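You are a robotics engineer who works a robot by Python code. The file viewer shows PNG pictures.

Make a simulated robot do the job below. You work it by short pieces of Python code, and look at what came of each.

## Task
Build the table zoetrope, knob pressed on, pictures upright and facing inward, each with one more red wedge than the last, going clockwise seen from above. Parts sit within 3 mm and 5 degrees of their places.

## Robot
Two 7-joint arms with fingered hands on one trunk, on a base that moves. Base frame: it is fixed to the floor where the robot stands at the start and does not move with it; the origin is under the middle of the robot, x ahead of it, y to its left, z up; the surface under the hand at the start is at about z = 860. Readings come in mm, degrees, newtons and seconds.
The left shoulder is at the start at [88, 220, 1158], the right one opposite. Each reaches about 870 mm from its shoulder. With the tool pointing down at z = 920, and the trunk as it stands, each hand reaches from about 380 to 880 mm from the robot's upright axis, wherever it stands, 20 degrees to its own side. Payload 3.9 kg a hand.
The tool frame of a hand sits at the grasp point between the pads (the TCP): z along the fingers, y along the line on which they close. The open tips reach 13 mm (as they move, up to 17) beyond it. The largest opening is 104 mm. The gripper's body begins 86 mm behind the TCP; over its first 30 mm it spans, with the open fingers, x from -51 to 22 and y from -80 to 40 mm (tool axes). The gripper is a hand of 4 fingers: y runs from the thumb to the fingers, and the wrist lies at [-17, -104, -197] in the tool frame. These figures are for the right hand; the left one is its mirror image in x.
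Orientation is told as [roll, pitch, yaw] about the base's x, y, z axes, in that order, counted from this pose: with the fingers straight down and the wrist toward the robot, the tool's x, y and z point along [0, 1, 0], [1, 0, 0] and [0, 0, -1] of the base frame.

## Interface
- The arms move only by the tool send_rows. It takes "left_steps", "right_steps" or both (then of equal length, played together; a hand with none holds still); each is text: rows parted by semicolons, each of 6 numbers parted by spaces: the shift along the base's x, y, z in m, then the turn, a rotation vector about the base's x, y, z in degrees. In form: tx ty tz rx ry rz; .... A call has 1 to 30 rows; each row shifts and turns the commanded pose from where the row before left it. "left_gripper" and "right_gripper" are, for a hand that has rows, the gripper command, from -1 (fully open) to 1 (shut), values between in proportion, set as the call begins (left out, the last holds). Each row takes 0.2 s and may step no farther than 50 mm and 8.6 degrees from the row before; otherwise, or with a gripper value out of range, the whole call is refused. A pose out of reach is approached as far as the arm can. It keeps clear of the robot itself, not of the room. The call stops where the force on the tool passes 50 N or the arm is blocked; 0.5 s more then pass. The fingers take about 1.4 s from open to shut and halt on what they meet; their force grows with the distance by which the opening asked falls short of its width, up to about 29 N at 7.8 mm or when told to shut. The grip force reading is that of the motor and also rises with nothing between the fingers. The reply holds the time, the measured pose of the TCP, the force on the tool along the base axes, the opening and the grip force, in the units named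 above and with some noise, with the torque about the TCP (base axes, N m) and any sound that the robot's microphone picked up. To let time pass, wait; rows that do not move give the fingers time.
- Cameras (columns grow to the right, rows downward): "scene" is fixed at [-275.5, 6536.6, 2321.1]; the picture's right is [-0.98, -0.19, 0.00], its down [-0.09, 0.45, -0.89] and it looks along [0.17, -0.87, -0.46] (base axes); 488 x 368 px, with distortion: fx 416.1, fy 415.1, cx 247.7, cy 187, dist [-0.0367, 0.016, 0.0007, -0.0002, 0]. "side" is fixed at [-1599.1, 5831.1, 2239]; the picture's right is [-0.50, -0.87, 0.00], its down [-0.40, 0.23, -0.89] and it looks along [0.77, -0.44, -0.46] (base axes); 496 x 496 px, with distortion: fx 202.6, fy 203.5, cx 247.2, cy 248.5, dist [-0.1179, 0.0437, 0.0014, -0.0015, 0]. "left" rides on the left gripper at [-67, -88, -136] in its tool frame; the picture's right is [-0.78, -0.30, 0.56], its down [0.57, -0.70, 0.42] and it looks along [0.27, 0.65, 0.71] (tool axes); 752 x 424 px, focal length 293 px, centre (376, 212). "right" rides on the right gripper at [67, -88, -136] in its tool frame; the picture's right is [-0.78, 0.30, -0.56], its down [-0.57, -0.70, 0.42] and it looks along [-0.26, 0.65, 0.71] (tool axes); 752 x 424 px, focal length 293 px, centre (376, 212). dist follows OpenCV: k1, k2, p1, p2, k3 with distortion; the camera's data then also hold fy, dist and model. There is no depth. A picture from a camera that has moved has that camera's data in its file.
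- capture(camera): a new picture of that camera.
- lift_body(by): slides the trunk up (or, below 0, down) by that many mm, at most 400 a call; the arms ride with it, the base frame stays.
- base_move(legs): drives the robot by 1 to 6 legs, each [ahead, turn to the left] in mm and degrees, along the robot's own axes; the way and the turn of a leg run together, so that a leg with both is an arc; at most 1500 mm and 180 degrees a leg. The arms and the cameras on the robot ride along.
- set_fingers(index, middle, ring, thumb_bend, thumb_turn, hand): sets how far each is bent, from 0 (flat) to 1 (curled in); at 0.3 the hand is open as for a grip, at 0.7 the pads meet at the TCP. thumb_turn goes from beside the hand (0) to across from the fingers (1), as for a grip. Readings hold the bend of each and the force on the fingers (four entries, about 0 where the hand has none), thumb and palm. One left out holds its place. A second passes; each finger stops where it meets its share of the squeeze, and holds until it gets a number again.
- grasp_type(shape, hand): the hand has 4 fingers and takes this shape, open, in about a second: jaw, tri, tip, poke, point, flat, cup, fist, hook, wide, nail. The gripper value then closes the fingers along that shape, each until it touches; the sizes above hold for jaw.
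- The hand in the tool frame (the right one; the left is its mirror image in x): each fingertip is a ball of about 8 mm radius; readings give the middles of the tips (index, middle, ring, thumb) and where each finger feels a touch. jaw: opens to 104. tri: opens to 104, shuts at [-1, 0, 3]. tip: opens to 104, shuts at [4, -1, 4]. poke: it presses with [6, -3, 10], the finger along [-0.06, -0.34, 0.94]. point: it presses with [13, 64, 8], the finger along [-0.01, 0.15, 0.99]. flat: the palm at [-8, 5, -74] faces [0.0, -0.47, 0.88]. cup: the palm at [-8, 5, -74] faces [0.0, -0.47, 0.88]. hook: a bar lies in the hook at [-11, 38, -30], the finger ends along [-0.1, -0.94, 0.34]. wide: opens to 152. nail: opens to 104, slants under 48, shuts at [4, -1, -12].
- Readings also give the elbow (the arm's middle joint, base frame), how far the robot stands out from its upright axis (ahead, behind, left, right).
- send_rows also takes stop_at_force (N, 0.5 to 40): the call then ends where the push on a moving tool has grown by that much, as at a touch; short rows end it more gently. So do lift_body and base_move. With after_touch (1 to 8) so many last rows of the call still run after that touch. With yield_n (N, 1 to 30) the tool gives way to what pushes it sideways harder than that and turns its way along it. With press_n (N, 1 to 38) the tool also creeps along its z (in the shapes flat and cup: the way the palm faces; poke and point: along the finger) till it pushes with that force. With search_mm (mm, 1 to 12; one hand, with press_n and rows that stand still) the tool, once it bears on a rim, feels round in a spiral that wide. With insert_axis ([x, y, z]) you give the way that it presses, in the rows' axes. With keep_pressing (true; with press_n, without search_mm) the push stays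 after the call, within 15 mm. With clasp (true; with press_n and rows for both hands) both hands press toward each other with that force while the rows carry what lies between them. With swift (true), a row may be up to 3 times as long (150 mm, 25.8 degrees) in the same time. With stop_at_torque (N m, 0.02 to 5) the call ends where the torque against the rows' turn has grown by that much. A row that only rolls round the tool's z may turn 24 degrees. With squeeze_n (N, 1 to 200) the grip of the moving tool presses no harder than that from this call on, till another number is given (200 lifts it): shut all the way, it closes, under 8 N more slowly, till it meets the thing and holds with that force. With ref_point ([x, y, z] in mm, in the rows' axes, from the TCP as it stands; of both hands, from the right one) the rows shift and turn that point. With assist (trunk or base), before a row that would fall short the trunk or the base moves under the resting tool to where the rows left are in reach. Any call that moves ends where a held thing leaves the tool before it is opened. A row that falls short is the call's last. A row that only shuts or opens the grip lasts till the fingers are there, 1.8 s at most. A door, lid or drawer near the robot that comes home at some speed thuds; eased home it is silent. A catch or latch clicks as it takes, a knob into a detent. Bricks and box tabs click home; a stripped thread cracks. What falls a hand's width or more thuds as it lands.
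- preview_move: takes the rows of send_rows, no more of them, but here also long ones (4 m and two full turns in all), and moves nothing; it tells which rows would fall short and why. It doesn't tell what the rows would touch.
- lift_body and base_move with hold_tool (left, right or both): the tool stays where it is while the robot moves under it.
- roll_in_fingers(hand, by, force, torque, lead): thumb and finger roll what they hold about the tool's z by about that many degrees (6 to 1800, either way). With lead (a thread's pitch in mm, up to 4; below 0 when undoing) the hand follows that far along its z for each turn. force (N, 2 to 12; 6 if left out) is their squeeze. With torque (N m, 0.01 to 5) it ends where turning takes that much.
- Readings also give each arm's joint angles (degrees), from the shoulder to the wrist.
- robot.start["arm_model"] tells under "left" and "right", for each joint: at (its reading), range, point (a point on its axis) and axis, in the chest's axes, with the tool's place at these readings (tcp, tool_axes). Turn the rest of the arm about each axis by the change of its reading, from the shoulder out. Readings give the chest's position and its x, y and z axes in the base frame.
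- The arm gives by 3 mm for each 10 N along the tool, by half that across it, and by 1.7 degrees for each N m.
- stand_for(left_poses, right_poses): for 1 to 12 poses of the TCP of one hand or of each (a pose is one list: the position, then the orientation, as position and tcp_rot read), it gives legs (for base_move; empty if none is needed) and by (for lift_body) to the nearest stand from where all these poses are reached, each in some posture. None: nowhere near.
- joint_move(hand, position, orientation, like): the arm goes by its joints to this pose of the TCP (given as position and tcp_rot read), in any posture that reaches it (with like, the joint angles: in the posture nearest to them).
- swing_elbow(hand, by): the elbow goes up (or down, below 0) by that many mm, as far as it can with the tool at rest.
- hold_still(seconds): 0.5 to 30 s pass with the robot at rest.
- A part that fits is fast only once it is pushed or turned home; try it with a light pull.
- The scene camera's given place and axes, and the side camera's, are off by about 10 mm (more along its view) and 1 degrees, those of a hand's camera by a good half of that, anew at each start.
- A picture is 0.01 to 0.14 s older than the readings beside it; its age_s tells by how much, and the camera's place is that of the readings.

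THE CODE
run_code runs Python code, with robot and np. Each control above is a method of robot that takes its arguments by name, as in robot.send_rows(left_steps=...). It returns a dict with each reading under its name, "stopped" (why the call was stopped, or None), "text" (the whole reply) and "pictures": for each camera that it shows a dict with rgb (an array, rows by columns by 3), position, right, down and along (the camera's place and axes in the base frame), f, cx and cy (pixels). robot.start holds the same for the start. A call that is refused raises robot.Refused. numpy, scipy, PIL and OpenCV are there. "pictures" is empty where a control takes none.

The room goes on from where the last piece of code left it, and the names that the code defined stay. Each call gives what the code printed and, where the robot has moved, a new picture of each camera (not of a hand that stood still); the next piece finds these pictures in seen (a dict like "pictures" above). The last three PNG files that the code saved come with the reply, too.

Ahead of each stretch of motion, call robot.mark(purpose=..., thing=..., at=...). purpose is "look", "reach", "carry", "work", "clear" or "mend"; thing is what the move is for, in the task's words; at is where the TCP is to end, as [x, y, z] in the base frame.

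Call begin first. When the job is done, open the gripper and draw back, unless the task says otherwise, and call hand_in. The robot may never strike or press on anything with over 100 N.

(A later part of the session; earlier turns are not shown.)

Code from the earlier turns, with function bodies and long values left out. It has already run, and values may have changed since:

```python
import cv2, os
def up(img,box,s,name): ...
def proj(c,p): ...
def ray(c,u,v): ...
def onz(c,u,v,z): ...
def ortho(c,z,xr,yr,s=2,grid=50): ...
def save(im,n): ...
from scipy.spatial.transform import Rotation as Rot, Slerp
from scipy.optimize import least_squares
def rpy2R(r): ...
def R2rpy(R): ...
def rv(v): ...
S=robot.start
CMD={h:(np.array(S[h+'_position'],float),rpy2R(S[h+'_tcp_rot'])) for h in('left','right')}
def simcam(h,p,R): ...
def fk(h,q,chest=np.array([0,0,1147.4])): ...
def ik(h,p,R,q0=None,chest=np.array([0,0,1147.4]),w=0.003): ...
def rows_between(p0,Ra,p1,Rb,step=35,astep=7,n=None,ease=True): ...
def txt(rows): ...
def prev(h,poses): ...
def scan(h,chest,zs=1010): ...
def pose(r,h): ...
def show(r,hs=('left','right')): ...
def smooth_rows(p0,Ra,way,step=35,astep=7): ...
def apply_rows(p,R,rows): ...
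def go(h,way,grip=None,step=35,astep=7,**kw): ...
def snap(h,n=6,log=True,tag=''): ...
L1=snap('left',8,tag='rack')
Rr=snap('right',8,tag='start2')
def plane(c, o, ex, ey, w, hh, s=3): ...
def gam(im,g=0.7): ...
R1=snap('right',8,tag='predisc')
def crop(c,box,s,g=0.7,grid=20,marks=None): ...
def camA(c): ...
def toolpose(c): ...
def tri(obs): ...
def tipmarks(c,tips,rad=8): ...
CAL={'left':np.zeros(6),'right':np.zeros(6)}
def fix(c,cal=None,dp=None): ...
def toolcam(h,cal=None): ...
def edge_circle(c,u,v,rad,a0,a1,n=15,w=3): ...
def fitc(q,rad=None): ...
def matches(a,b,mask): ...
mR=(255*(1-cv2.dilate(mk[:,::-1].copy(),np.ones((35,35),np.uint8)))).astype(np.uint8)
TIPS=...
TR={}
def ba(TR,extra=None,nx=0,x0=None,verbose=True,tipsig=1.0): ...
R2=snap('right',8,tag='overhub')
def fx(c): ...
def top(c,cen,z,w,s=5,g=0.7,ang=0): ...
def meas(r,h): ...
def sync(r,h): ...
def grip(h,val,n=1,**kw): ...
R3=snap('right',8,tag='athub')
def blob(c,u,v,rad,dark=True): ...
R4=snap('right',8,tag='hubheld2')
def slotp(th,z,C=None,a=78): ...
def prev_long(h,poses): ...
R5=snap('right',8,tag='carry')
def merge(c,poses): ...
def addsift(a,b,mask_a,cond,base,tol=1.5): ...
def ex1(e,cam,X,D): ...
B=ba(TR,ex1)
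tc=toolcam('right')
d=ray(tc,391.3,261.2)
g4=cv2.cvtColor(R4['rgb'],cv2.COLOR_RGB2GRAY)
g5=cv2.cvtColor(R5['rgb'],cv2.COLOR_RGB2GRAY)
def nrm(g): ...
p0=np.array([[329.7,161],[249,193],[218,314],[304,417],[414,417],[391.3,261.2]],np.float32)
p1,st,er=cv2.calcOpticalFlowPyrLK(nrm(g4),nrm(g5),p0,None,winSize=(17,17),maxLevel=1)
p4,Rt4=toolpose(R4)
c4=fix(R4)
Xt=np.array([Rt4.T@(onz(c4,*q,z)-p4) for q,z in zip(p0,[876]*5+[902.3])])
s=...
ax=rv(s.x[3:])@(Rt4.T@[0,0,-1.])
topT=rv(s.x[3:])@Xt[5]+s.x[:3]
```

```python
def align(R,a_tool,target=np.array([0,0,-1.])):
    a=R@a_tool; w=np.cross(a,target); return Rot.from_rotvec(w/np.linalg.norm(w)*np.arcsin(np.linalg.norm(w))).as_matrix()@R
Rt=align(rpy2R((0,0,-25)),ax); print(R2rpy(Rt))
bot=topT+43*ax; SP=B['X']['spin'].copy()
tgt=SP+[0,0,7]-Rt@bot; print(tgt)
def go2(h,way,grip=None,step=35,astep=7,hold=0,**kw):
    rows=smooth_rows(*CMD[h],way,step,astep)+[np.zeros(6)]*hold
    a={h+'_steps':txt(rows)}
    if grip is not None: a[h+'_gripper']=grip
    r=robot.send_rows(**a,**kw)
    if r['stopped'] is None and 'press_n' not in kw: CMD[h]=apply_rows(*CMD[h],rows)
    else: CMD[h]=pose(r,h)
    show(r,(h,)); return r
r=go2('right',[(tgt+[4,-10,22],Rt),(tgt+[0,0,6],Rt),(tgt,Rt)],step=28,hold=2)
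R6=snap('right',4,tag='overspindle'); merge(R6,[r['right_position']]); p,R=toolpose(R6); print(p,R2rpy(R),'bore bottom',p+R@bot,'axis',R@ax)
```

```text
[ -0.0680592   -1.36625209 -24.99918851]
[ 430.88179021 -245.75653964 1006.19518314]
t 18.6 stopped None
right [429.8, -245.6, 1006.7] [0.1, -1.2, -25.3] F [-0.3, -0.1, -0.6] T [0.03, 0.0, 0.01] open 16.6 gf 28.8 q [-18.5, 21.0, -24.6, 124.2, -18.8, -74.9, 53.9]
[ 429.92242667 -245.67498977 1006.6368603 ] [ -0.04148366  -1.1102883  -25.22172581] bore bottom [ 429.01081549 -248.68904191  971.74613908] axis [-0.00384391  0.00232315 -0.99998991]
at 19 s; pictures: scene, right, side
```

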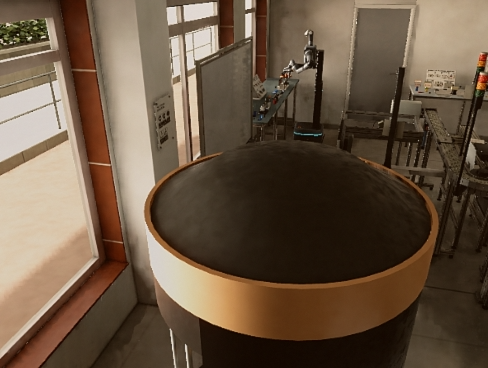

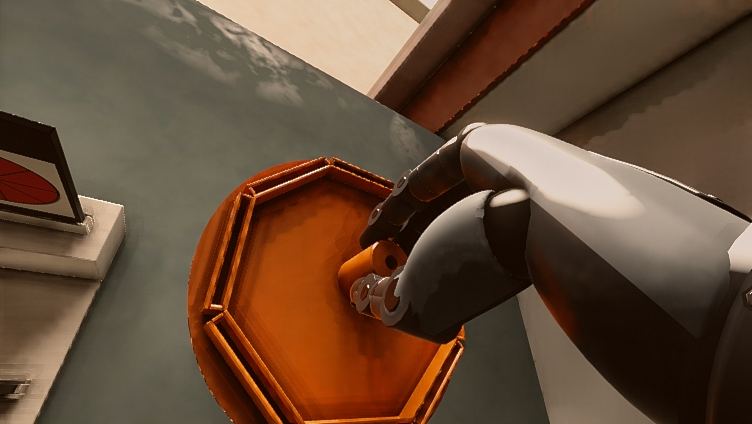

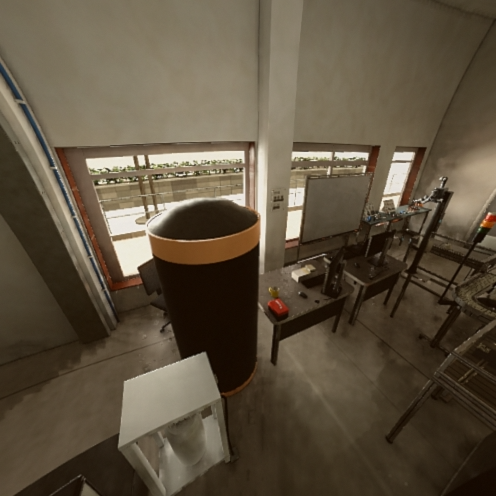

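```python
rows=[np.array([0.0009,-0.0001,-0.003,0,0,0])]+[np.array([0,0,-0.003,0,0,0])]*4+[np.array([0,0,-0.005,0,0,0])]*10
r=robot.send_rows(right_steps=txt(rows),stop_at_force=5); show(r,('right',)); print(r['text'][:300]); print(r['right_finger forces'])
```

```text
t 22.4 stopped stopped in row 15 (right hand): the force on the tool changed by as much as was asked; the commanded pose now lies on the row's line, as far along as the tool got
right [432.5, -245.6, 943.5] [0.1, -1.2, -25.3] F [0.6, -0.7, 0.4] T [0.02, -0.02, -0.01] open 16.6 gf 28.8 q [-18.9, 20.5, -25.9, 113.4, -21.8, -64.9, 58.7]
t: 22.4
left_position: [384.9, 183.7, 1064.6]
left_tcp_rot: [8.0, -20.1, -26.1]
left_force: [0.3, 0.2, 0.5]
left_ft_torque: [0.01, 0.0, 0.0]
left_opening: 103.8
left_grip_force: 0.0
left_shape: jaw
left_bend: [0.3, 0.3, 0.3, 0.3, 0.98]
left_finger forces: [0.0, 0.1, 0.0, 0.0, 0.1, 0.1]
left_fingerti
[14.4, 13.6, 0.0, 0.0, 26.0, 0.0]
at 22 s; pictures: scene, right, side
```

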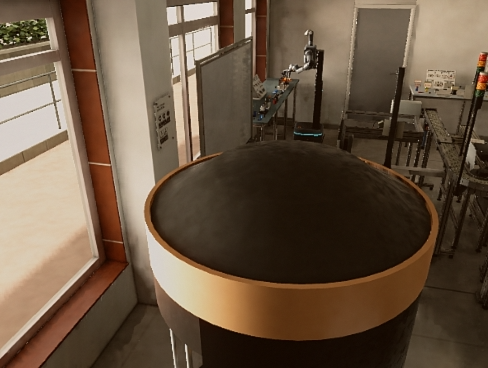

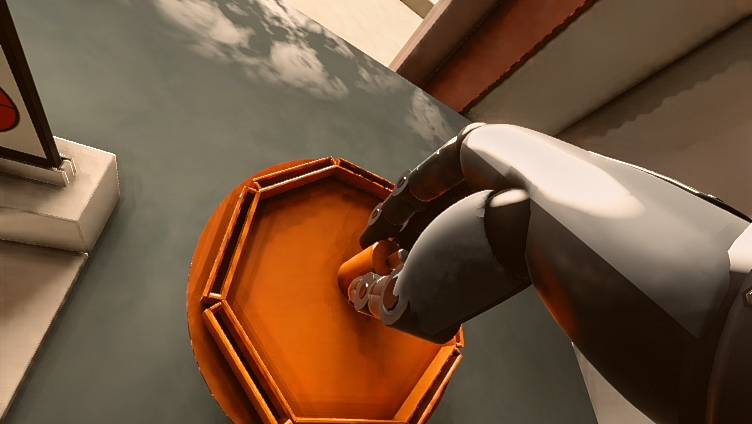

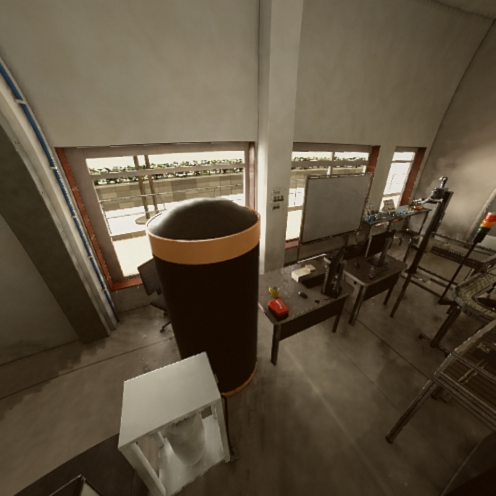

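```python
R7=snap('right',6,tag='seated'); merge(R7,[r['right_position']]); SEAT=toolpose(R7); print(SEAT[0],SEAT[0]+SEAT[1]@topT,SEAT[0]+SEAT[1]@bot)
robot.mark(purpose='clear',thing='drum disc',at=[440,-215,1060])
CMD['right']=(SEAT[0],Rt)
r=grip('right',0.1)
r=go2('right',[(SEAT[0]+[0,0,35],Rt),((440,-215,1060),rpy2R((0,0,-3.5)))],grip=0.35,step=28,hold=1)
R8=snap('right',8,tag='afterdisc'); merge(R8,[r['right_position']]); print(r['right_fingertips'])
save(crop(R8,(0,100,460,424),2.8,0.6),'a.png')
```

```text
[ 432.13228675 -245.80924233  942.72824869] [ 431.36600776 -248.92200619  950.83568688] [ 431.32715779 -248.83355112  907.83579541]
t 23.9 stopped None
right [432.6, -245.9, 944.3] [0.1, -1.2, -25.3] F [0.0, 0.1, 0.0] T [-0.02, -0.04, -0.01] open 47.0 gf 0.1 q [-18.9, 20.4, -26.0, 113.2, -21.8, -64.7, 58.8]
[[10.0, 31.2, 3.6], [-11.5, 32.2, 3.9], [-30.0, -7.1, -54.7], [-0.2, -33.2, 2.5]] [0.0, 0.0, 0.0, 0.0, 0.1, 0.0]
t 25.5 stopped None
right [439.0, -213.6, 1058.7] [0.0, -0.2, -3.8] F [-0.4, 0.0, -0.7] T [0.01, -0.01, 0.0] open 32.2 gf 0.1 q [-13.6, 29.5, -24.0, 133.3, -1.1, -76.9, 37.6]
[[8.8, 25.4, 4.4], [-10.8, 24.3, 3.6], [-30.0, -7.1, -54.7], [-0.3, -24.7, 3.2]]
at 26 s; pictures: scene, right, side, a.png
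```

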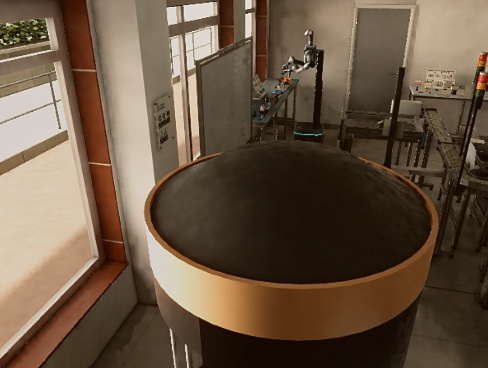

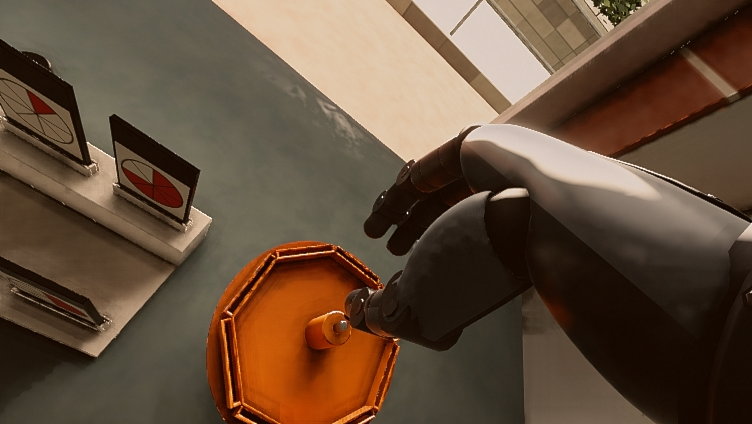

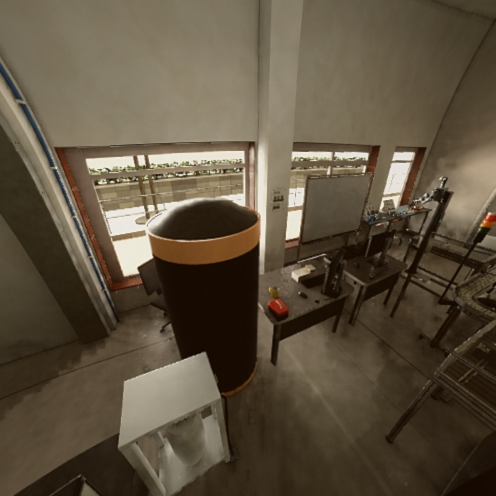

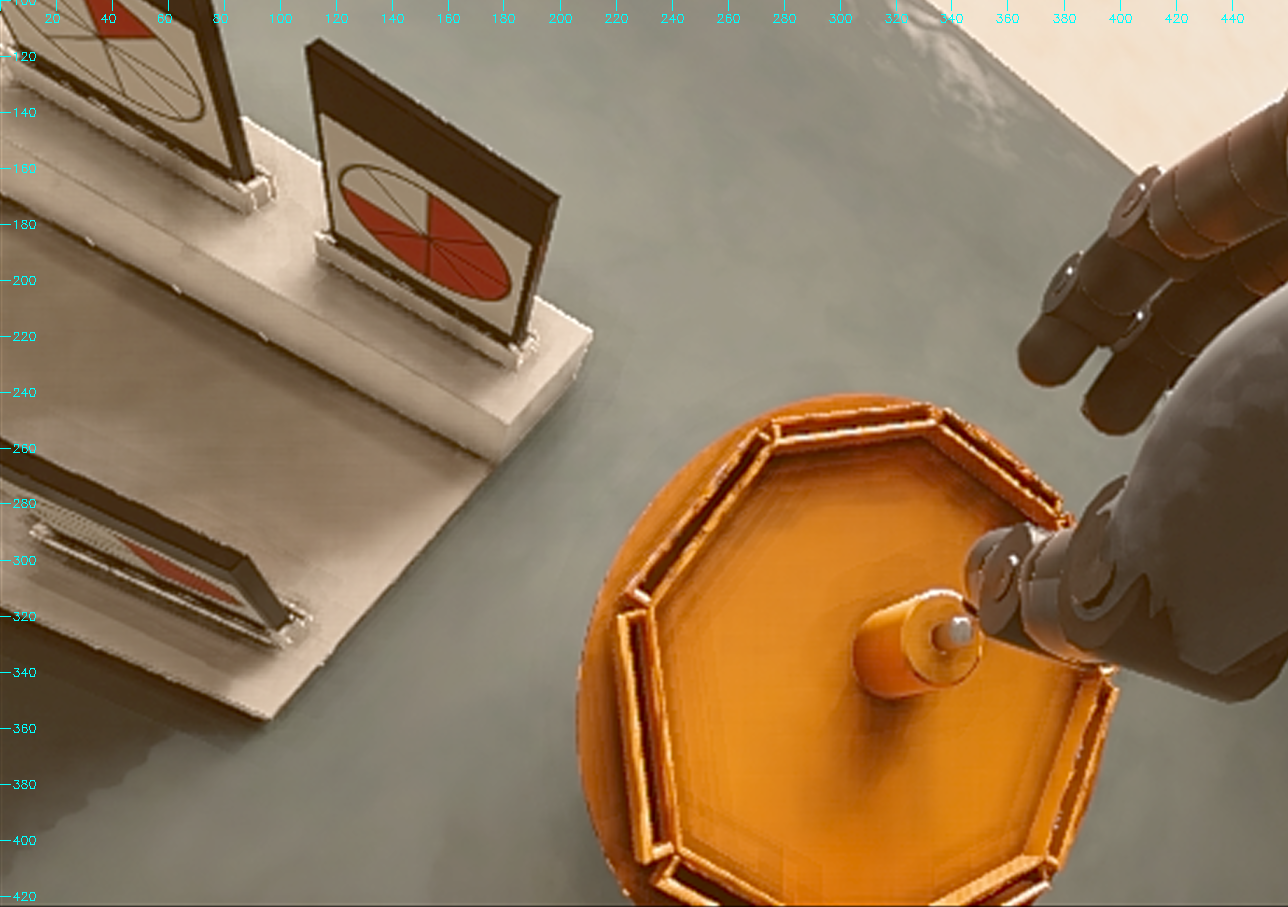

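```python
save(crop(R8,(95,105,220,245),8,0.6,10),'a.png')
save(crop(R8,(0,30,110,190),7,0.6,10),'b.png')
save(crop(L1,(470,25,630,215),6,0.6,10),'c.png')
```

```text
at 26 s; pictures: a.png, b.png, c.png
```

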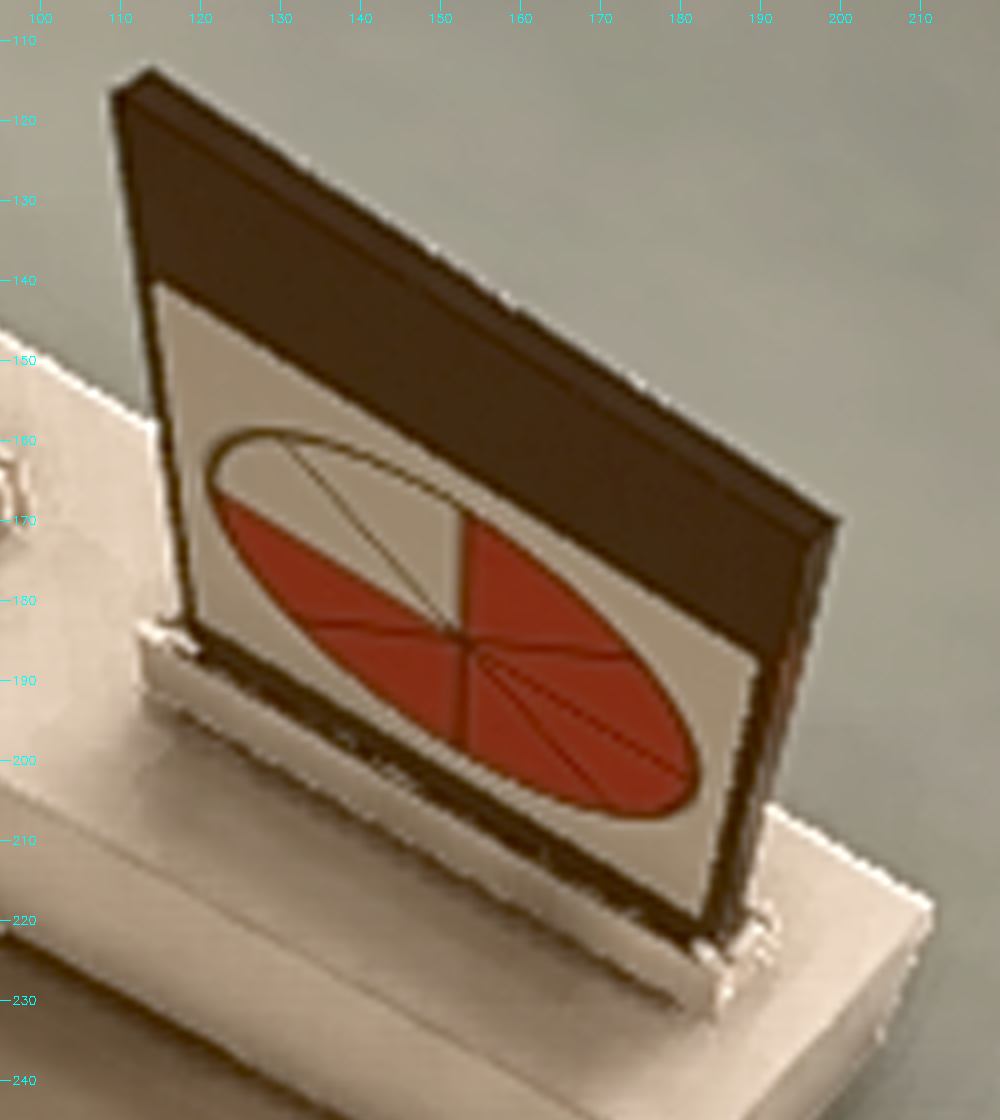

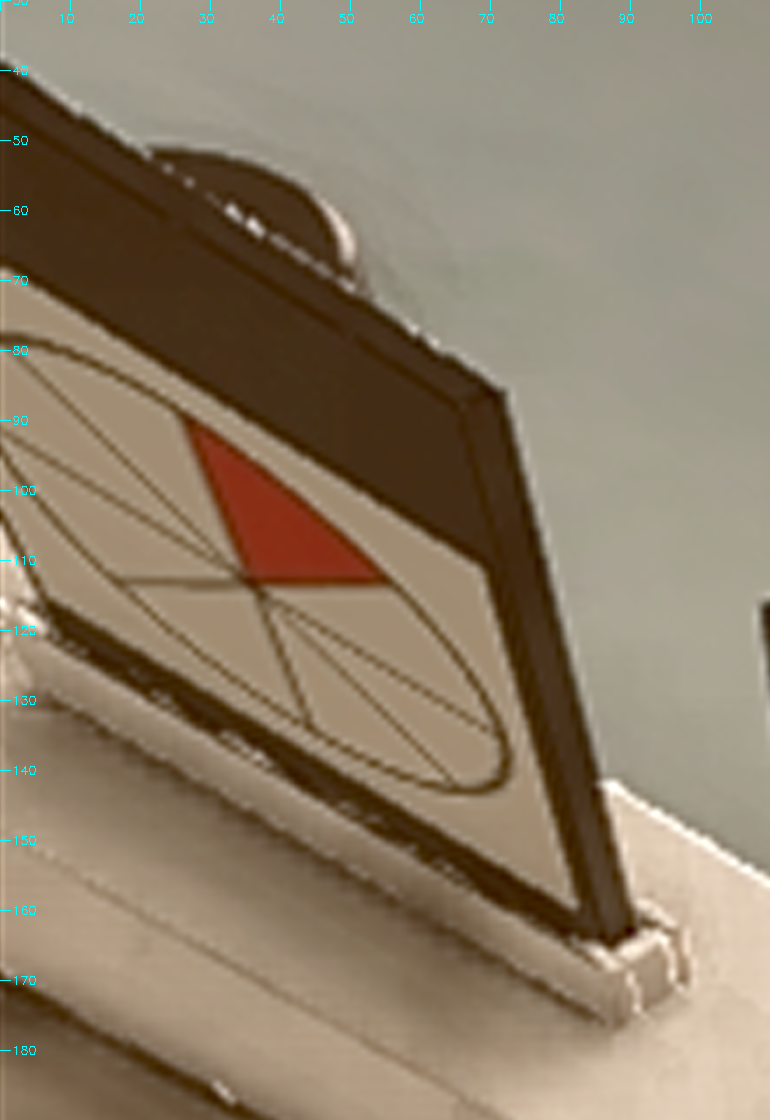

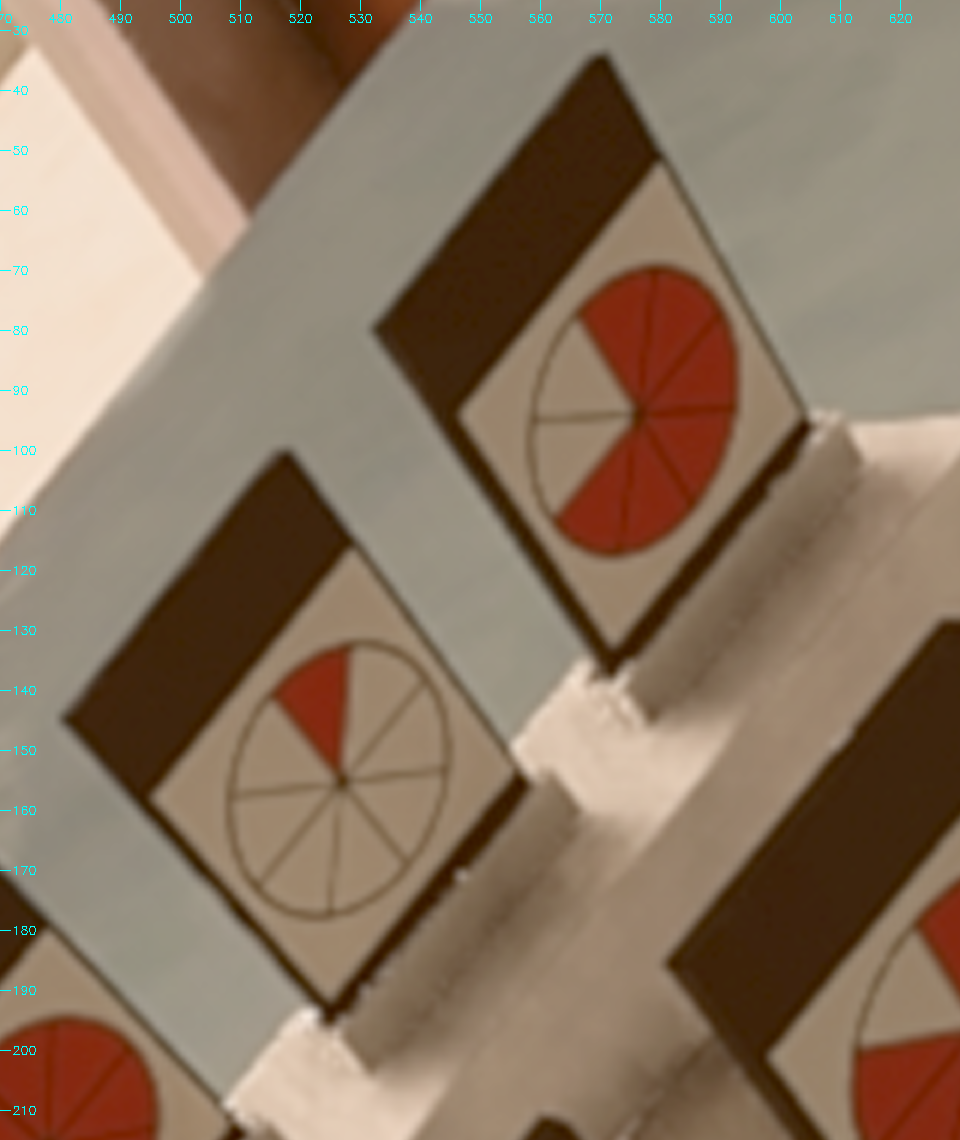

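```python
def two(n,a,b,s=.5): TR[n]=[(R8,*a,s),(L1,*b,s)]
two('6TL',(114.3,140.0),(546.2,94.0)); two('6TR',(189.5,187.5),(580.3,51.0)); two('6BR',(182.6,219.8),(603.6,95.0)); two('6BL',(119.6,183.0),(572.0,134.2)); two('6C',(152.7,185.4),(576.7,93.9),.3)
two('6top',(114,113.3),(532,79.8),.7)
two('1TR',(69.5,111.3),(528.8,115.7)); two('1BR',(82.6,159.6),(555.6,153.2)); two('1BL',(7.3,115.6),(525.2,192.3)); two('1C',(36.6,113.0),(527,155.4),.3)
TR['spin'].append((R8,343.0,324.7,.5))
for c,u,v in((R8,374.5,227.3),(R8,398,245)):
    print(fitc(edge_circle(c,u,v,11,40,210)))
save(crop(L1,(305,150,395,240),9,0.6,10,marks=tipmarks(L1,S['left_fingertips'])),'a.png')
save(crop(R6,(0,100,140,290),5,0.6,10),'b.png')
save(crop(R8,(300,290,370,360),12,0.6,10),'c.png')
```

```text
(array([374.69756213, 226.80917695,  11.49793761]), np.float64(0.09540293222676427))
(array([398.56288399, 243.7342328 ,  11.86663661]), np.float64(0.2620914073642176))
at 26 s; pictures: a.png, b.png, c.png
```

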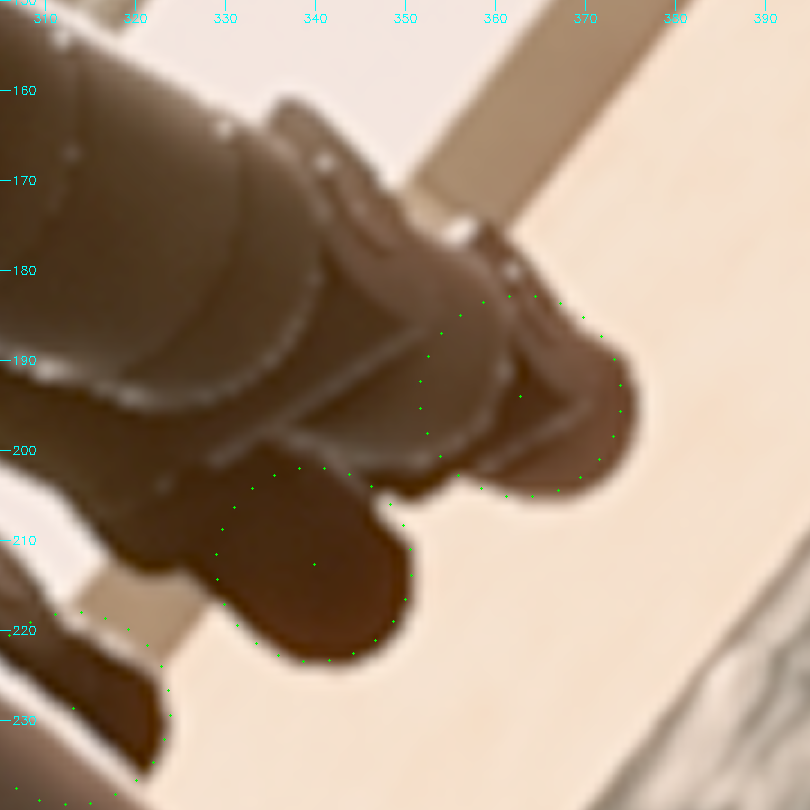

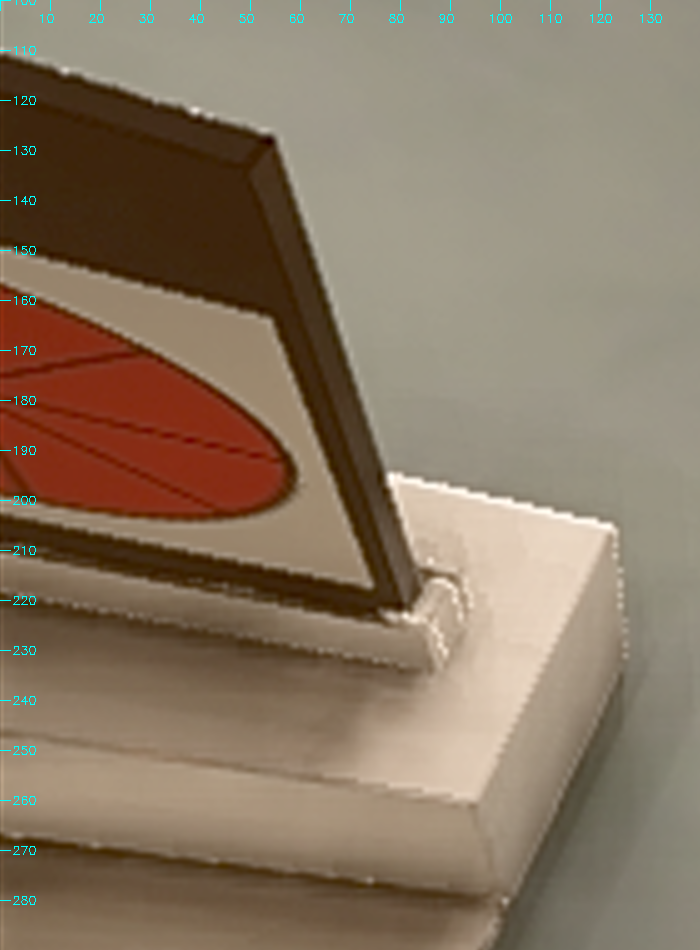

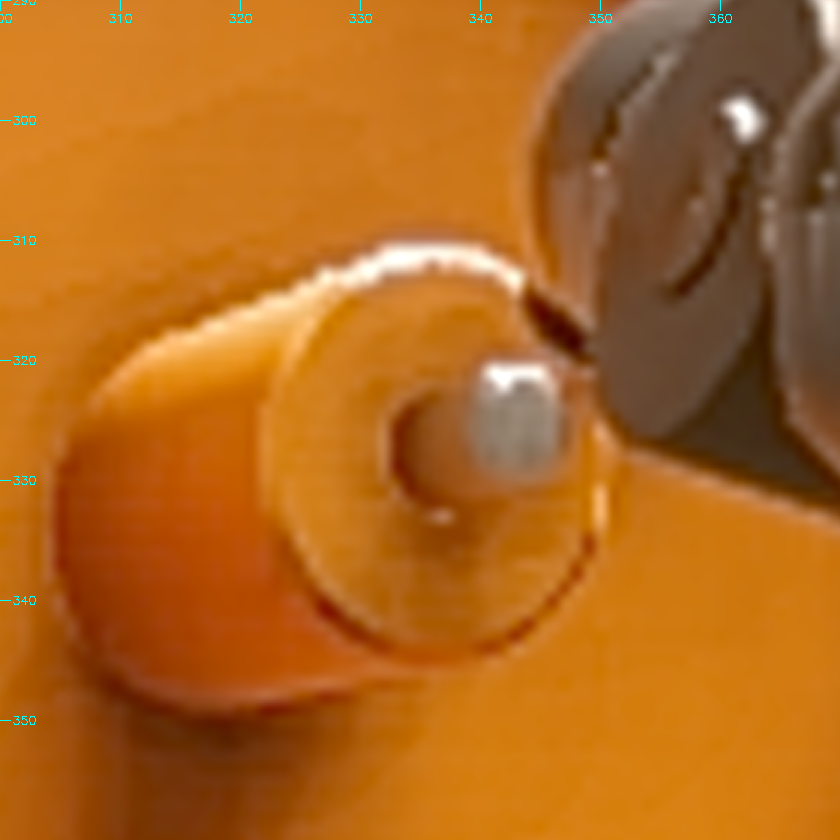

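```python
TIPS['right']+=[(np.array([8.8,25.4,4.4]),(374.7,226.8)),(np.array([-10.8,24.3,3.6]),(398.3,244.2))]
TIPS['left']=[(np.array([-12.0,59.8,2.7]),(365.2,195.0)),(np.array([11.1,60.4,4.1]),(340.8,213.8))]
TR['6TR'].append((R6,54.8,163.7,.5)); TR['6BR'].append((R6,74.8,217.6,.5))
TR['spin'][-1]=(R8,343.2,325.0,.5)
TR['6topR']=[(R8,199.8,170.0,.6),(R6,55,127,.6)]
TR['6topRf']=[(R8,195.5,174,.7),(R6,49.3,134,.7)]
def ex1(e,cam,X,D): return np.r_[(X['spin'][:2]-X['wash'][:2])/0.1,(X['spin'][:2]-[431.3,-248.9])/0.8]
B=ba(TR,ex1); CAL.update(B['cal']); X=B['X']
print('panel w',np.linalg.norm(X['6TL']-X['6TR']),np.linalg.norm(X['6BL']-X['6BR']),np.linalg.norm(X['1BL']-X['1BR']),'h',np.linalg.norm(X['6TL']-X['6BL']),np.linalg.norm(X['6TR']-X['6BR']),np.linalg.norm(X['1TR']-X['1BR']),'pitch',X['1C']-X['6C'])
```

```text
left [-0.77 -1.13  3.19 -0.06 -0.19 -0.2 ] +- [1.46 1.38 2.48 0.36 0.34 0.28] [[-0.5, -0.0], [0.5, -0.0]]
right [ 0.89  2.79  2.78 -0.6   0.09 -0.5 ] +- [0.5  0.46 1.02 0.11 0.11 0.12] [[-0.2, 0.3], [-0.0, 0.8], [-0.4, 0.4], [0.6, -0.6], [0.4, -0.2]]
hub0 [ 557.4 -492.6  902.1] [0.6 0.9 1.4] [[-0.1, 0.0], [0.2, -0.0], [0.1, -0.0], [-0.1, 0.0]]
cA [ 633.9 -466.3  874.8] [1.9 1.3 2.8] [[-0.1, 0.0], [-0.1, -0.1], [0.1, 0.0]]
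e1 [ 532.9 -413.1  873. ] [1.1 0.9 5.9] [[0.1, 0.2], [0.0, -0.1], [-0.2, -0.1]]
e2 [ 477.  -516.6  877.3] [0.7 2.1 3.5] [[0.0, -0.1], [-0.0, 0.2]]
e3 [ 597.2 -418.5  872.8] [1.4 0.8 2.6] [[-0.6, -0.0], [1.0, 0.2], [-0.0, -0.1]]
spin [ 431.1 -249.   963.5] [0.6 0.5 1.3] [[0.1, -0.2], [-0.4, 0.3], [0.0, 0.0]]
wash [ 431.1 -249.   911.9] [0.6 0.5 3. ] [[-0.0, -0.1], [0.1, 0.0]]
screwL [ 434.2 -201.9  865.9] [ 1.2  2.8 14.3] [[-0.1, 0.2], [0.4, -0.1]]
6TL [467.1 -44.9 979.1] [1.2 1.  1.7] [[0.1, -0.3], [0.4, 0.1]]
6TR [462.9 -97.1 980.2] [1.3 0.8 2. ] [[0.1, 0.3], [0.1, 0.1], [-0.1, -0.2]]
6BR [463.8 -96.5 921.7] [1.3 0.8 2.5] [[-0.6, -0.0], [-0.3, -0.1], [0.3, 0.0]]
6BL [467.5 -44.5 920.6] [1.3 1.  2.1] [[0.1, -0.4], [0.4, 0.1]]
6C [465.  -71.2 950.7] [1.2 0.9 2. ] [[-0.0, 0.1], [-0.1, -0.0]]
6top [ 470.7  -43.4 1000.7] [1.3 1.  1.7] [[-0.1, 0.3], [-0.4, -0.1]]
1TR [468.7 -17.5 979.5] [1.2 1.  1.6] [[0.0, -0.1], [0.2, 0.0]]
1BR [468.9 -17.  922.9] [1.3 1.  2. ] [[-0.0, 0.1], [-0.1, -0.0]]
1BL [472.5  35.  921.3] [1.3 1.1 1.8] [[0.0, -0.1], [0.2, 0.0]]
1C [470.8   8.7 950.7] [1.2 1.  1.6] [[-0.0, 0.1], [-0.2, -0.0]]
6topR [ 466.7  -99.1 1001.8] [2.6 1.3 3.9] [[0.2, -0.1], [-0.1, 0.1]]
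6topRf [ 462.1  -99.3 1003. ] [2.7 1.5 4.3] [[0.5, -0.3], [-0.2, 0.3]]
cost 30.15439141886899 106
panel w 52.341841935529416 52.22657628611584 52.096092309020726 h 58.53866830755464 58.4806939874467 56.64709616451534 pitch [5.82515248e+00 7.98803308e+01 3.29538470e-02]
at 26 s; pictures: none, as the robot has not moved
```

```python
SP=X['spin'].copy(); C0=SP[:2].copy()
save(top(fx(R8),C0,923,200,5.5),'a.png')
save(top(fx(R7),C0,923,200,5.5),'b.png')
```

```text
at 26 s; pictures: a.png, b.png
```

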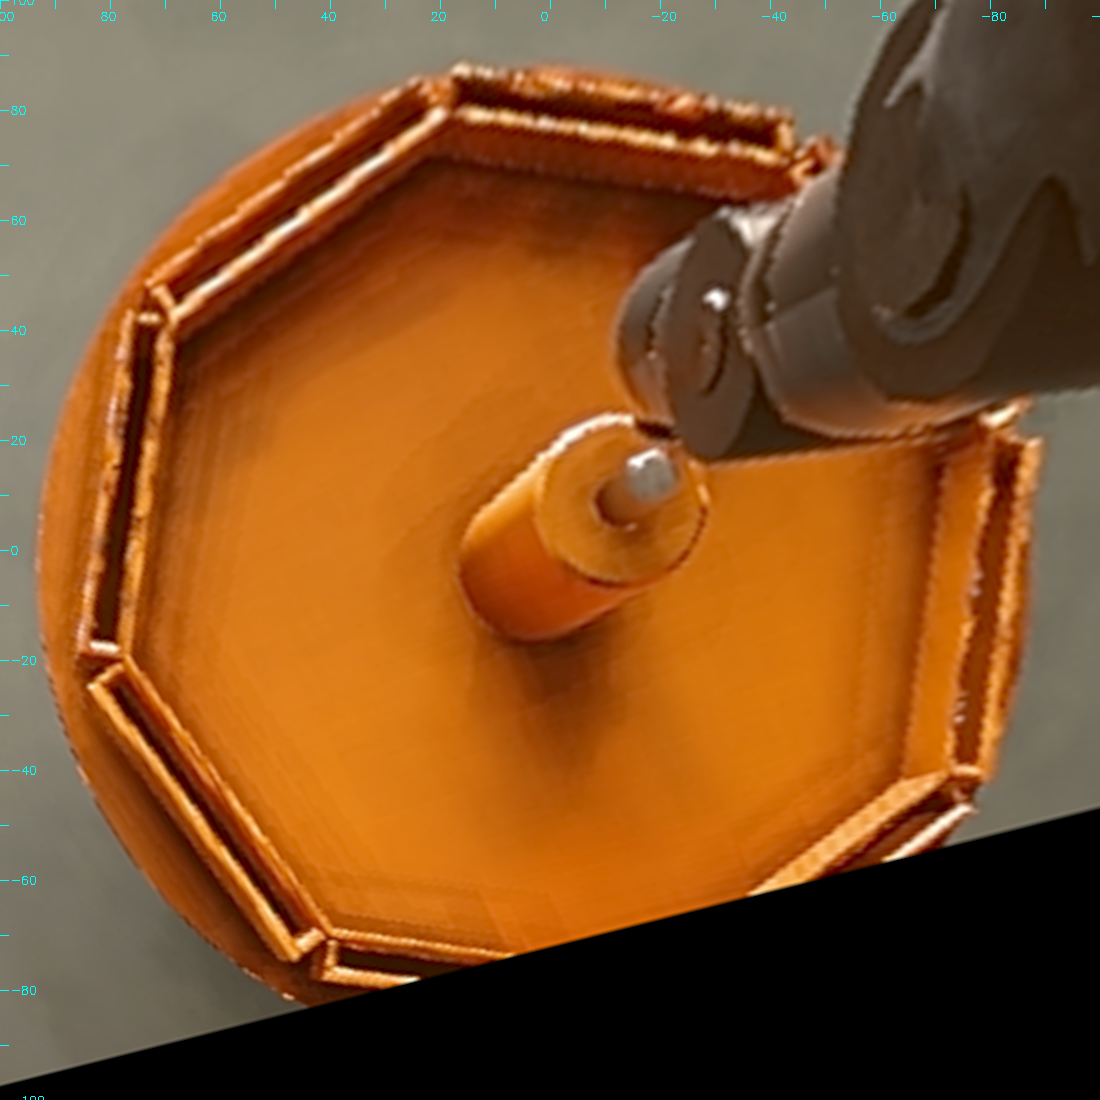

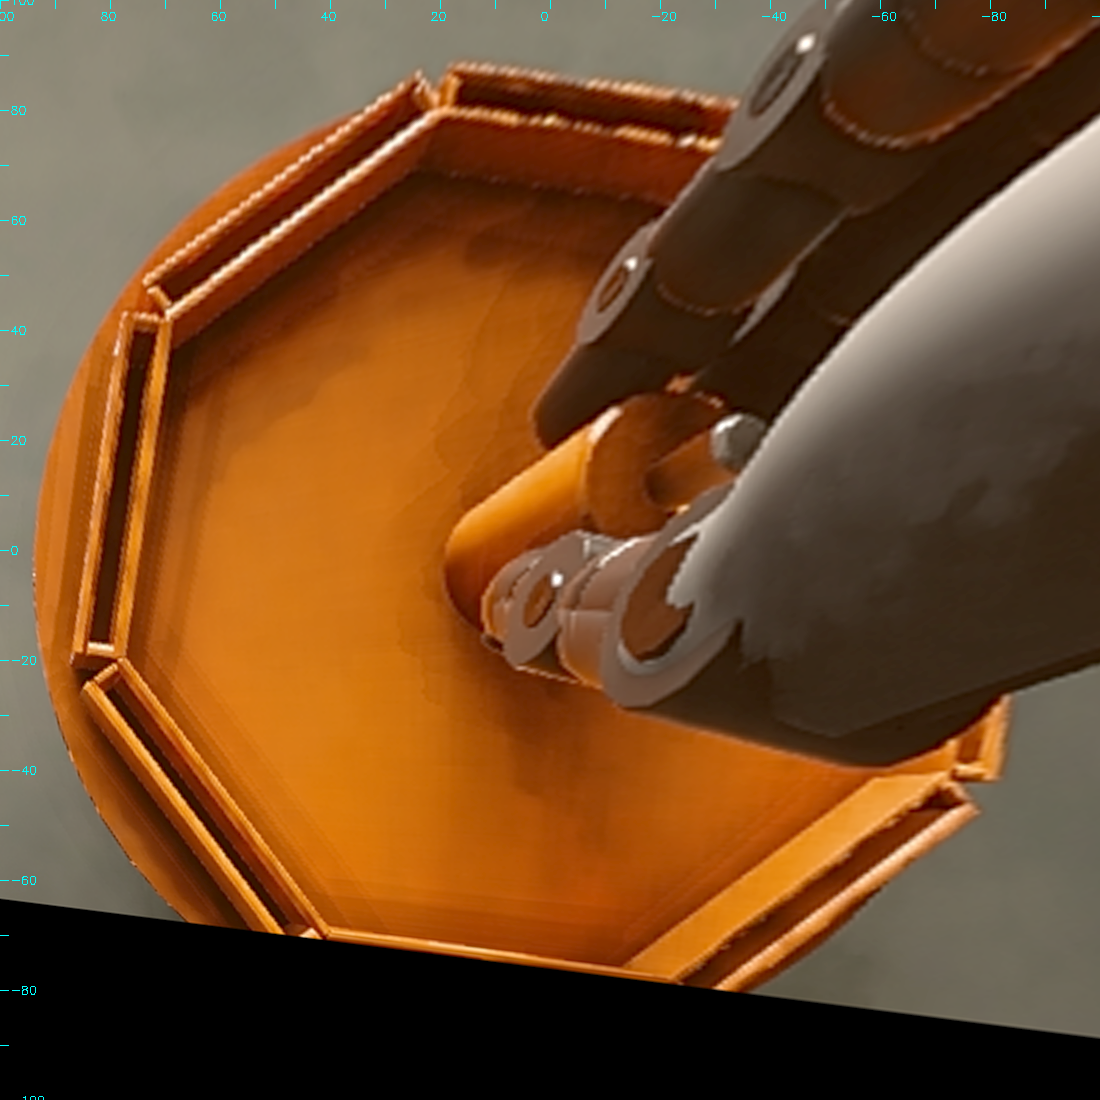

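```python
from scipy.ndimage import map_coordinates,gaussian_filter1d,gaussian_filter
def chan(c,kind):
    key='_'+kind
    if key not in c:
        f=c['rgb'].astype(np.float32)
        if kind=='R': c[key]=np.sqrt(f[...,0]+2)*10
        elif kind=='G': c[key]=np.sqrt(f.mean(2)+2)*10
        elif kind=='O': c[key]=gaussian_filter((f[...,0]-f[...,2])/(f[...,0]+f[...,2]+10),2.5)
    return c[key]
def find(c,cf,P3,T3,kinds,rad,ch='R',thr=1.5):
    # kinds: 1 bright ridge, -1 dark ridge, 2 step rising toward N, -2 falling, 0 any step ; N = image normal made from the 3D side vector
    uv=proj(cf,P3); t=proj(cf,P3+T3[0]*.5)-uv; t/=np.linalg.norm(t,axis=1)[:,None]; n=np.stack([-t[:,1],t[:,0]],1)
    sd=proj(cf,P3+T3[1]*.5)-uv; n*=np.sign((sd*n).sum(1))[:,None]
    ss=np.arange(-rad-3,rad+3.01,.2); g=chan(c,ch); pr=0
    for k in(-1.2,0,1.2):
        q=uv[:,None]+ss[None,:,None]*n[:,None]+k*t[:,None]; pr=pr+map_coordinates(g,[q[...,1],q[...,0]],order=1,mode='nearest')/3
    d1=gaussian_filter1d(pr,3,order=1,axis=1,mode='nearest')/.2; d2=gaussian_filter1d(pr,4,order=2,axis=1,mode='nearest')/.04
    k=kinds[:,None]; sc=np.where(k==1,-d2,np.where(k==-1,d2,np.where(k==2,d1,np.where(k==-2,-d1,np.abs(d1)))))
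    sw=sc*np.exp(-.5*(ss/(rad*1.0))**2); sw[:,np.abs(ss)>rad]=-1e9
    i=sw.argmax(1); ar=np.arange(len(i))
    for _ in range(4): i=i+(sc[ar,i+1]>sc[ar,i])-(sc[ar,i-1]>sc[ar,i]).astype(int)
    a,b,cc=sc[ar,i-1],sc[ar,i],sc[ar,i+1]; off=ss[i]+.2*np.clip(.5*(a-cc)/np.minimum(a-2*b+cc,-1e-6),-1,1)
    ok=(b>thr)&(np.abs(off)<rad)&(uv[:,0]>3)&(uv[:,0]<748)&(uv[:,1]>3)&(uv[:,1]<420)&((P3-cf['position'])@cf['along']>30)
    return uv+off[:,None]*n,n,ok
DG=np.array([78.,3.7,30.2])
def drum_pts(x,dg=None,slots=range(8)):
    dg=DG if dg is None else dg; Pp=[];T=[];Sd=[];W=[]
    for k in slots:
        a=np.radians(x[3]+45*k); n=np.array([np.cos(a),np.sin(a),0]); w=np.array([-n[1],n[0],0]); o=x[:3]+dg[0]*n
        for s_ in(-1,1):
            for t in np.linspace(-24,24,9): Pp.append(o+s_*dg[1]*n+t*w);T.append(w);Sd.append(n);W.append(k)
            for t in(-.8,.8): Pp.append(o+s_*dg[2]*w+t*n);T.append(n);Sd.append(w);W.append(k)
    return np.array(Pp),(np.array(T),np.array(Sd)),np.array(W)
def drum_obs(c,cf,x,rad,dg=None,excl=None):
    Pp,T,W=drum_pts(x,dg); q,n,ok=find(c,cf,Pp,T,np.ones(len(Pp)),rad,'R',2.0)
    uv=proj(cf,Pp); ok&=map_coordinates(chan(c,'O'),[uv[:,1],uv[:,0]],order=1)>.5
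    if excl is not None: ok&=~excl(uv,W)
    return q,n,ok
def fit_drum(c,x0,sig=(3,3,3,10),rads=(3,2,1.5,1.5),cf=None,excl=None,vb=True):
    cf=fx(c) if cf is None else cf; x=np.array(x0,float); x0=x.copy()
    for rad in rads:
        q,n,ok=drum_obs(c,cf,x,rad,None,excl)
        s=least_squares(lambda y:np.r_[((proj(cf,drum_pts(y)[0])-q)*n).sum(1)[ok]/1.0,(y-x0)/sig],x,loss='soft_l1',f_scale=.6); x=s.x
    if vb: print(c['tag'],'drum',x.round(2),'n',ok.sum(),'res',np.abs(s.fun[:-4]).mean().round(2))
    return x
DR={}
for c,x0 in((R1,[557.4,-492.6,876,-3.5]),(R2,[557.4,-492.6,876,-3.5]),(R3,[557.4,-492.6,876,-3.5]),(R7,[*C0,925,-9]),(R8,[*C0,925,-9])):
    DR[c['tag']]=fit_drum(c,x0)
# card model: origin pie centre on the face, axes n (away), w (left), up
CG=np.array([26.1,29.1,29.3,22.9,27.2,51.0,4.0])  # panel half width, top, bottom, pie radius, half width, top, thickness
def card_model(k,cg=None):
    cg=CG if cg is None else cg; Pp=[];T=[];Sd=[];K=[]
    W=np.array([0,1.,0]);U=np.array([0,0,1.]);N=np.array([1.,0,0])
    def add(p,t,s_,kd): Pp.append(p);T.append(t);Sd.append(s_);K.append(kd)
    for t in np.linspace(-23,23,9):
        add(t*W+cg[1]*U,W,U,-2); add(t*W-cg[2]*U,W,-U,-2)
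    for t in np.linspace(-26,26,9):
        for s_ in(-1,1): add(s_*cg[0]*W+t*U,U,s_*W,-2)
    for j in range(24):
        a=np.radians(15*j+7.5); d=-np.sin(a)*W+np.cos(a)*U; tt=-np.cos(a)*W-np.sin(a)*U
        if j//3>=k: add(cg[3]*d,tt,d,-1)
        else: add((cg[3]+.3)*d,tt,d,2)
    for j in range(8):
        a=np.radians(45*j); d=-np.sin(a)*W+np.cos(a)*U; tt=-np.cos(a)*W-np.sin(a)*U
        if k<8 and j in(0,k): continue
        for t in(8,13,18): add(t*d,d,tt,-1)
    return np.array(Pp),np.array(T),np.array(Sd),np.array(K)
def cardR(x): return Rot.from_euler('xyz',[x[3],x[4],x[5]],degrees=True).as_matrix()
def card_pts(x,k,cg=None):
    Pp,T,Sd,K=card_model(k,cg); R=cardR(x); return Pp@R.T+x[:3],(T@R.T,Sd@R.T),K
def card_obs(c,cf,x,k,rad,cg=None,excl=None):
    Pp,T,K=card_pts(x,k,cg); q,n,ok=find(c,cf,Pp,T,K,rad,'R',2.0)
    if excl is not None: ok&=~excl(proj(cf,Pp))
    return q,n,ok
def fit_card(cs,x0,k,sig=(5,5,5,2,2,4),rads=(4,3,2,1.5,1.5),cfs=None,excl=None,vb=True):
    cfs=[fx(c) for c in cs] if cfs is None else cfs; x=np.array(x0,float); x0=x.copy()
    for rad in rads:
        ob=[card_obs(c,cf,x,k,rad,None,excl) for c,cf in zip(cs,cfs)]
        def f(y):
            Pp=card_pts(y,k)[0]; return np.concatenate([((proj(cf,Pp)-q)*n).sum(1)[ok]/.5 for cf,(q,n,ok) in zip(cfs,ob)]+[(y-x0)/sig])
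        s=least_squares(f,x,loss='soft_l1',f_scale=1); x=s.x
    sd=np.sqrt(np.diag(np.linalg.inv(s.jac.T@s.jac)))
    if vb: print('card',k,x.round(2),'sd',sd.round(2),'n',[int(o[2].sum()) for o in ob],'res',(np.abs(s.fun[:-6]).mean()*.5).round(2))
    return x
wv=np.array([np.sin(np.radians(4.2)),np.cos(np.radians(4.2)),0]); nv=np.array([wv[1],-wv[0],0])
CARD={}
for i,k in enumerate((6,1,8,3)): CARD[k]=np.r_[X['6C']+80*i*wv,0,0,-4.2]
for k in(6,1): CARD[k]=fit_card([R8,L1],CARD[k],k)
for k in(8,3): CARD[k]=fit_card([L1],CARD[k],k)
for k,(u,v) in zip((4,7,2,5),((696,118.5),(634,196.5),(571.5,272),(510.5,347.5))):
    c=fx(L1); d=ray(c,u,v); 
    best=None
    print(k,[ (lambda q:(q.round(1).tolist(),round((q-X['6C'])@nv,1),round((q-X['6C'])@wv,1)))(onz(c,u,v,z)) for z in(905,912,920)])
```

```text
predisc drum [ 557.94 -492.23  876.23   -3.4 ] n 158 res 0.39
overhub drum [ 558.23 -492.83  875.22   -3.4 ] n 121 res 0.36
athub drum [ 558.2  -492.81  875.65   -3.25] n 104 res 0.41
seated drum [ 431.73 -248.72  925.49   -7.95] n 102 res 0.37
afterdisc drum [ 431.5  -249.12  926.08   -8.01] n 122 res 0.35
card 6 [ 4.6534e+02 -7.0880e+01  9.5076e+02 -1.3000e-01 -3.7000e-01 -3.7600e+00] sd [0.07 0.06 0.12 0.22 0.14 0.16] n [78, 78] res 0.23
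card 1 [ 4.7044e+02  8.9800e+00  9.5085e+02  7.0000e-02 -4.3000e-01 -3.6000e+00] sd [0.07 0.08 0.12 0.27 0.15 0.18] n [62, 78] res 0.21
card 8 [ 4.7533e+02  8.9030e+01  9.5146e+02  1.3000e-01 -6.0000e-01 -3.7300e+00] sd [1.1  0.34 0.92 0.37 0.44 0.64] n [84] res 0.2
card 3 [ 4.8178e+02  1.6869e+02  9.5057e+02  4.0000e-02 -3.6000e-01 -3.8500e+00] sd [1.04 0.11 0.85 0.39 0.44 0.69] n [78] res 0.16
4 [([383.6, -71.1, 905.0], np.float64(-81.1), np.float64(-5.9)), ([379.5, -64.5, 912.0], np.float64(-85.8), np.float64(0.4)), ([374.7, -57.0, 920.0], np.float64(-91.0), np.float64(7.6))]
7 [([388.2, 11.3, 905.0], np.float64(-82.6), np.float64(76.7)), ([383.9, 15.6, 912.0], np.float64(-87.2), np.float64(80.6)), ([379.0, 20.5, 920.0], np.float64(-92.4), np.float64(85.1))]
2 [([394.3, 92.4, 905.0], np.float64(-82.5), np.float64(158.0)), ([389.8, 94.3, 912.0], np.float64(-87.0), np.float64(159.6)), ([384.8, 96.6, 920.0], np.float64(-92.3), np.float64(161.5))]
5 [([399.5, 174.0, 905.0], np.float64(-83.3), np.float64(239.8)), ([394.9, 173.7, 912.0], np.float64(-87.8), np.float64(239.1)), ([389.6, 173.3, 920.0], np.float64(-93.0), np.float64(238.3))]
at 26 s; pictures: none, as the robot has not moved
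```

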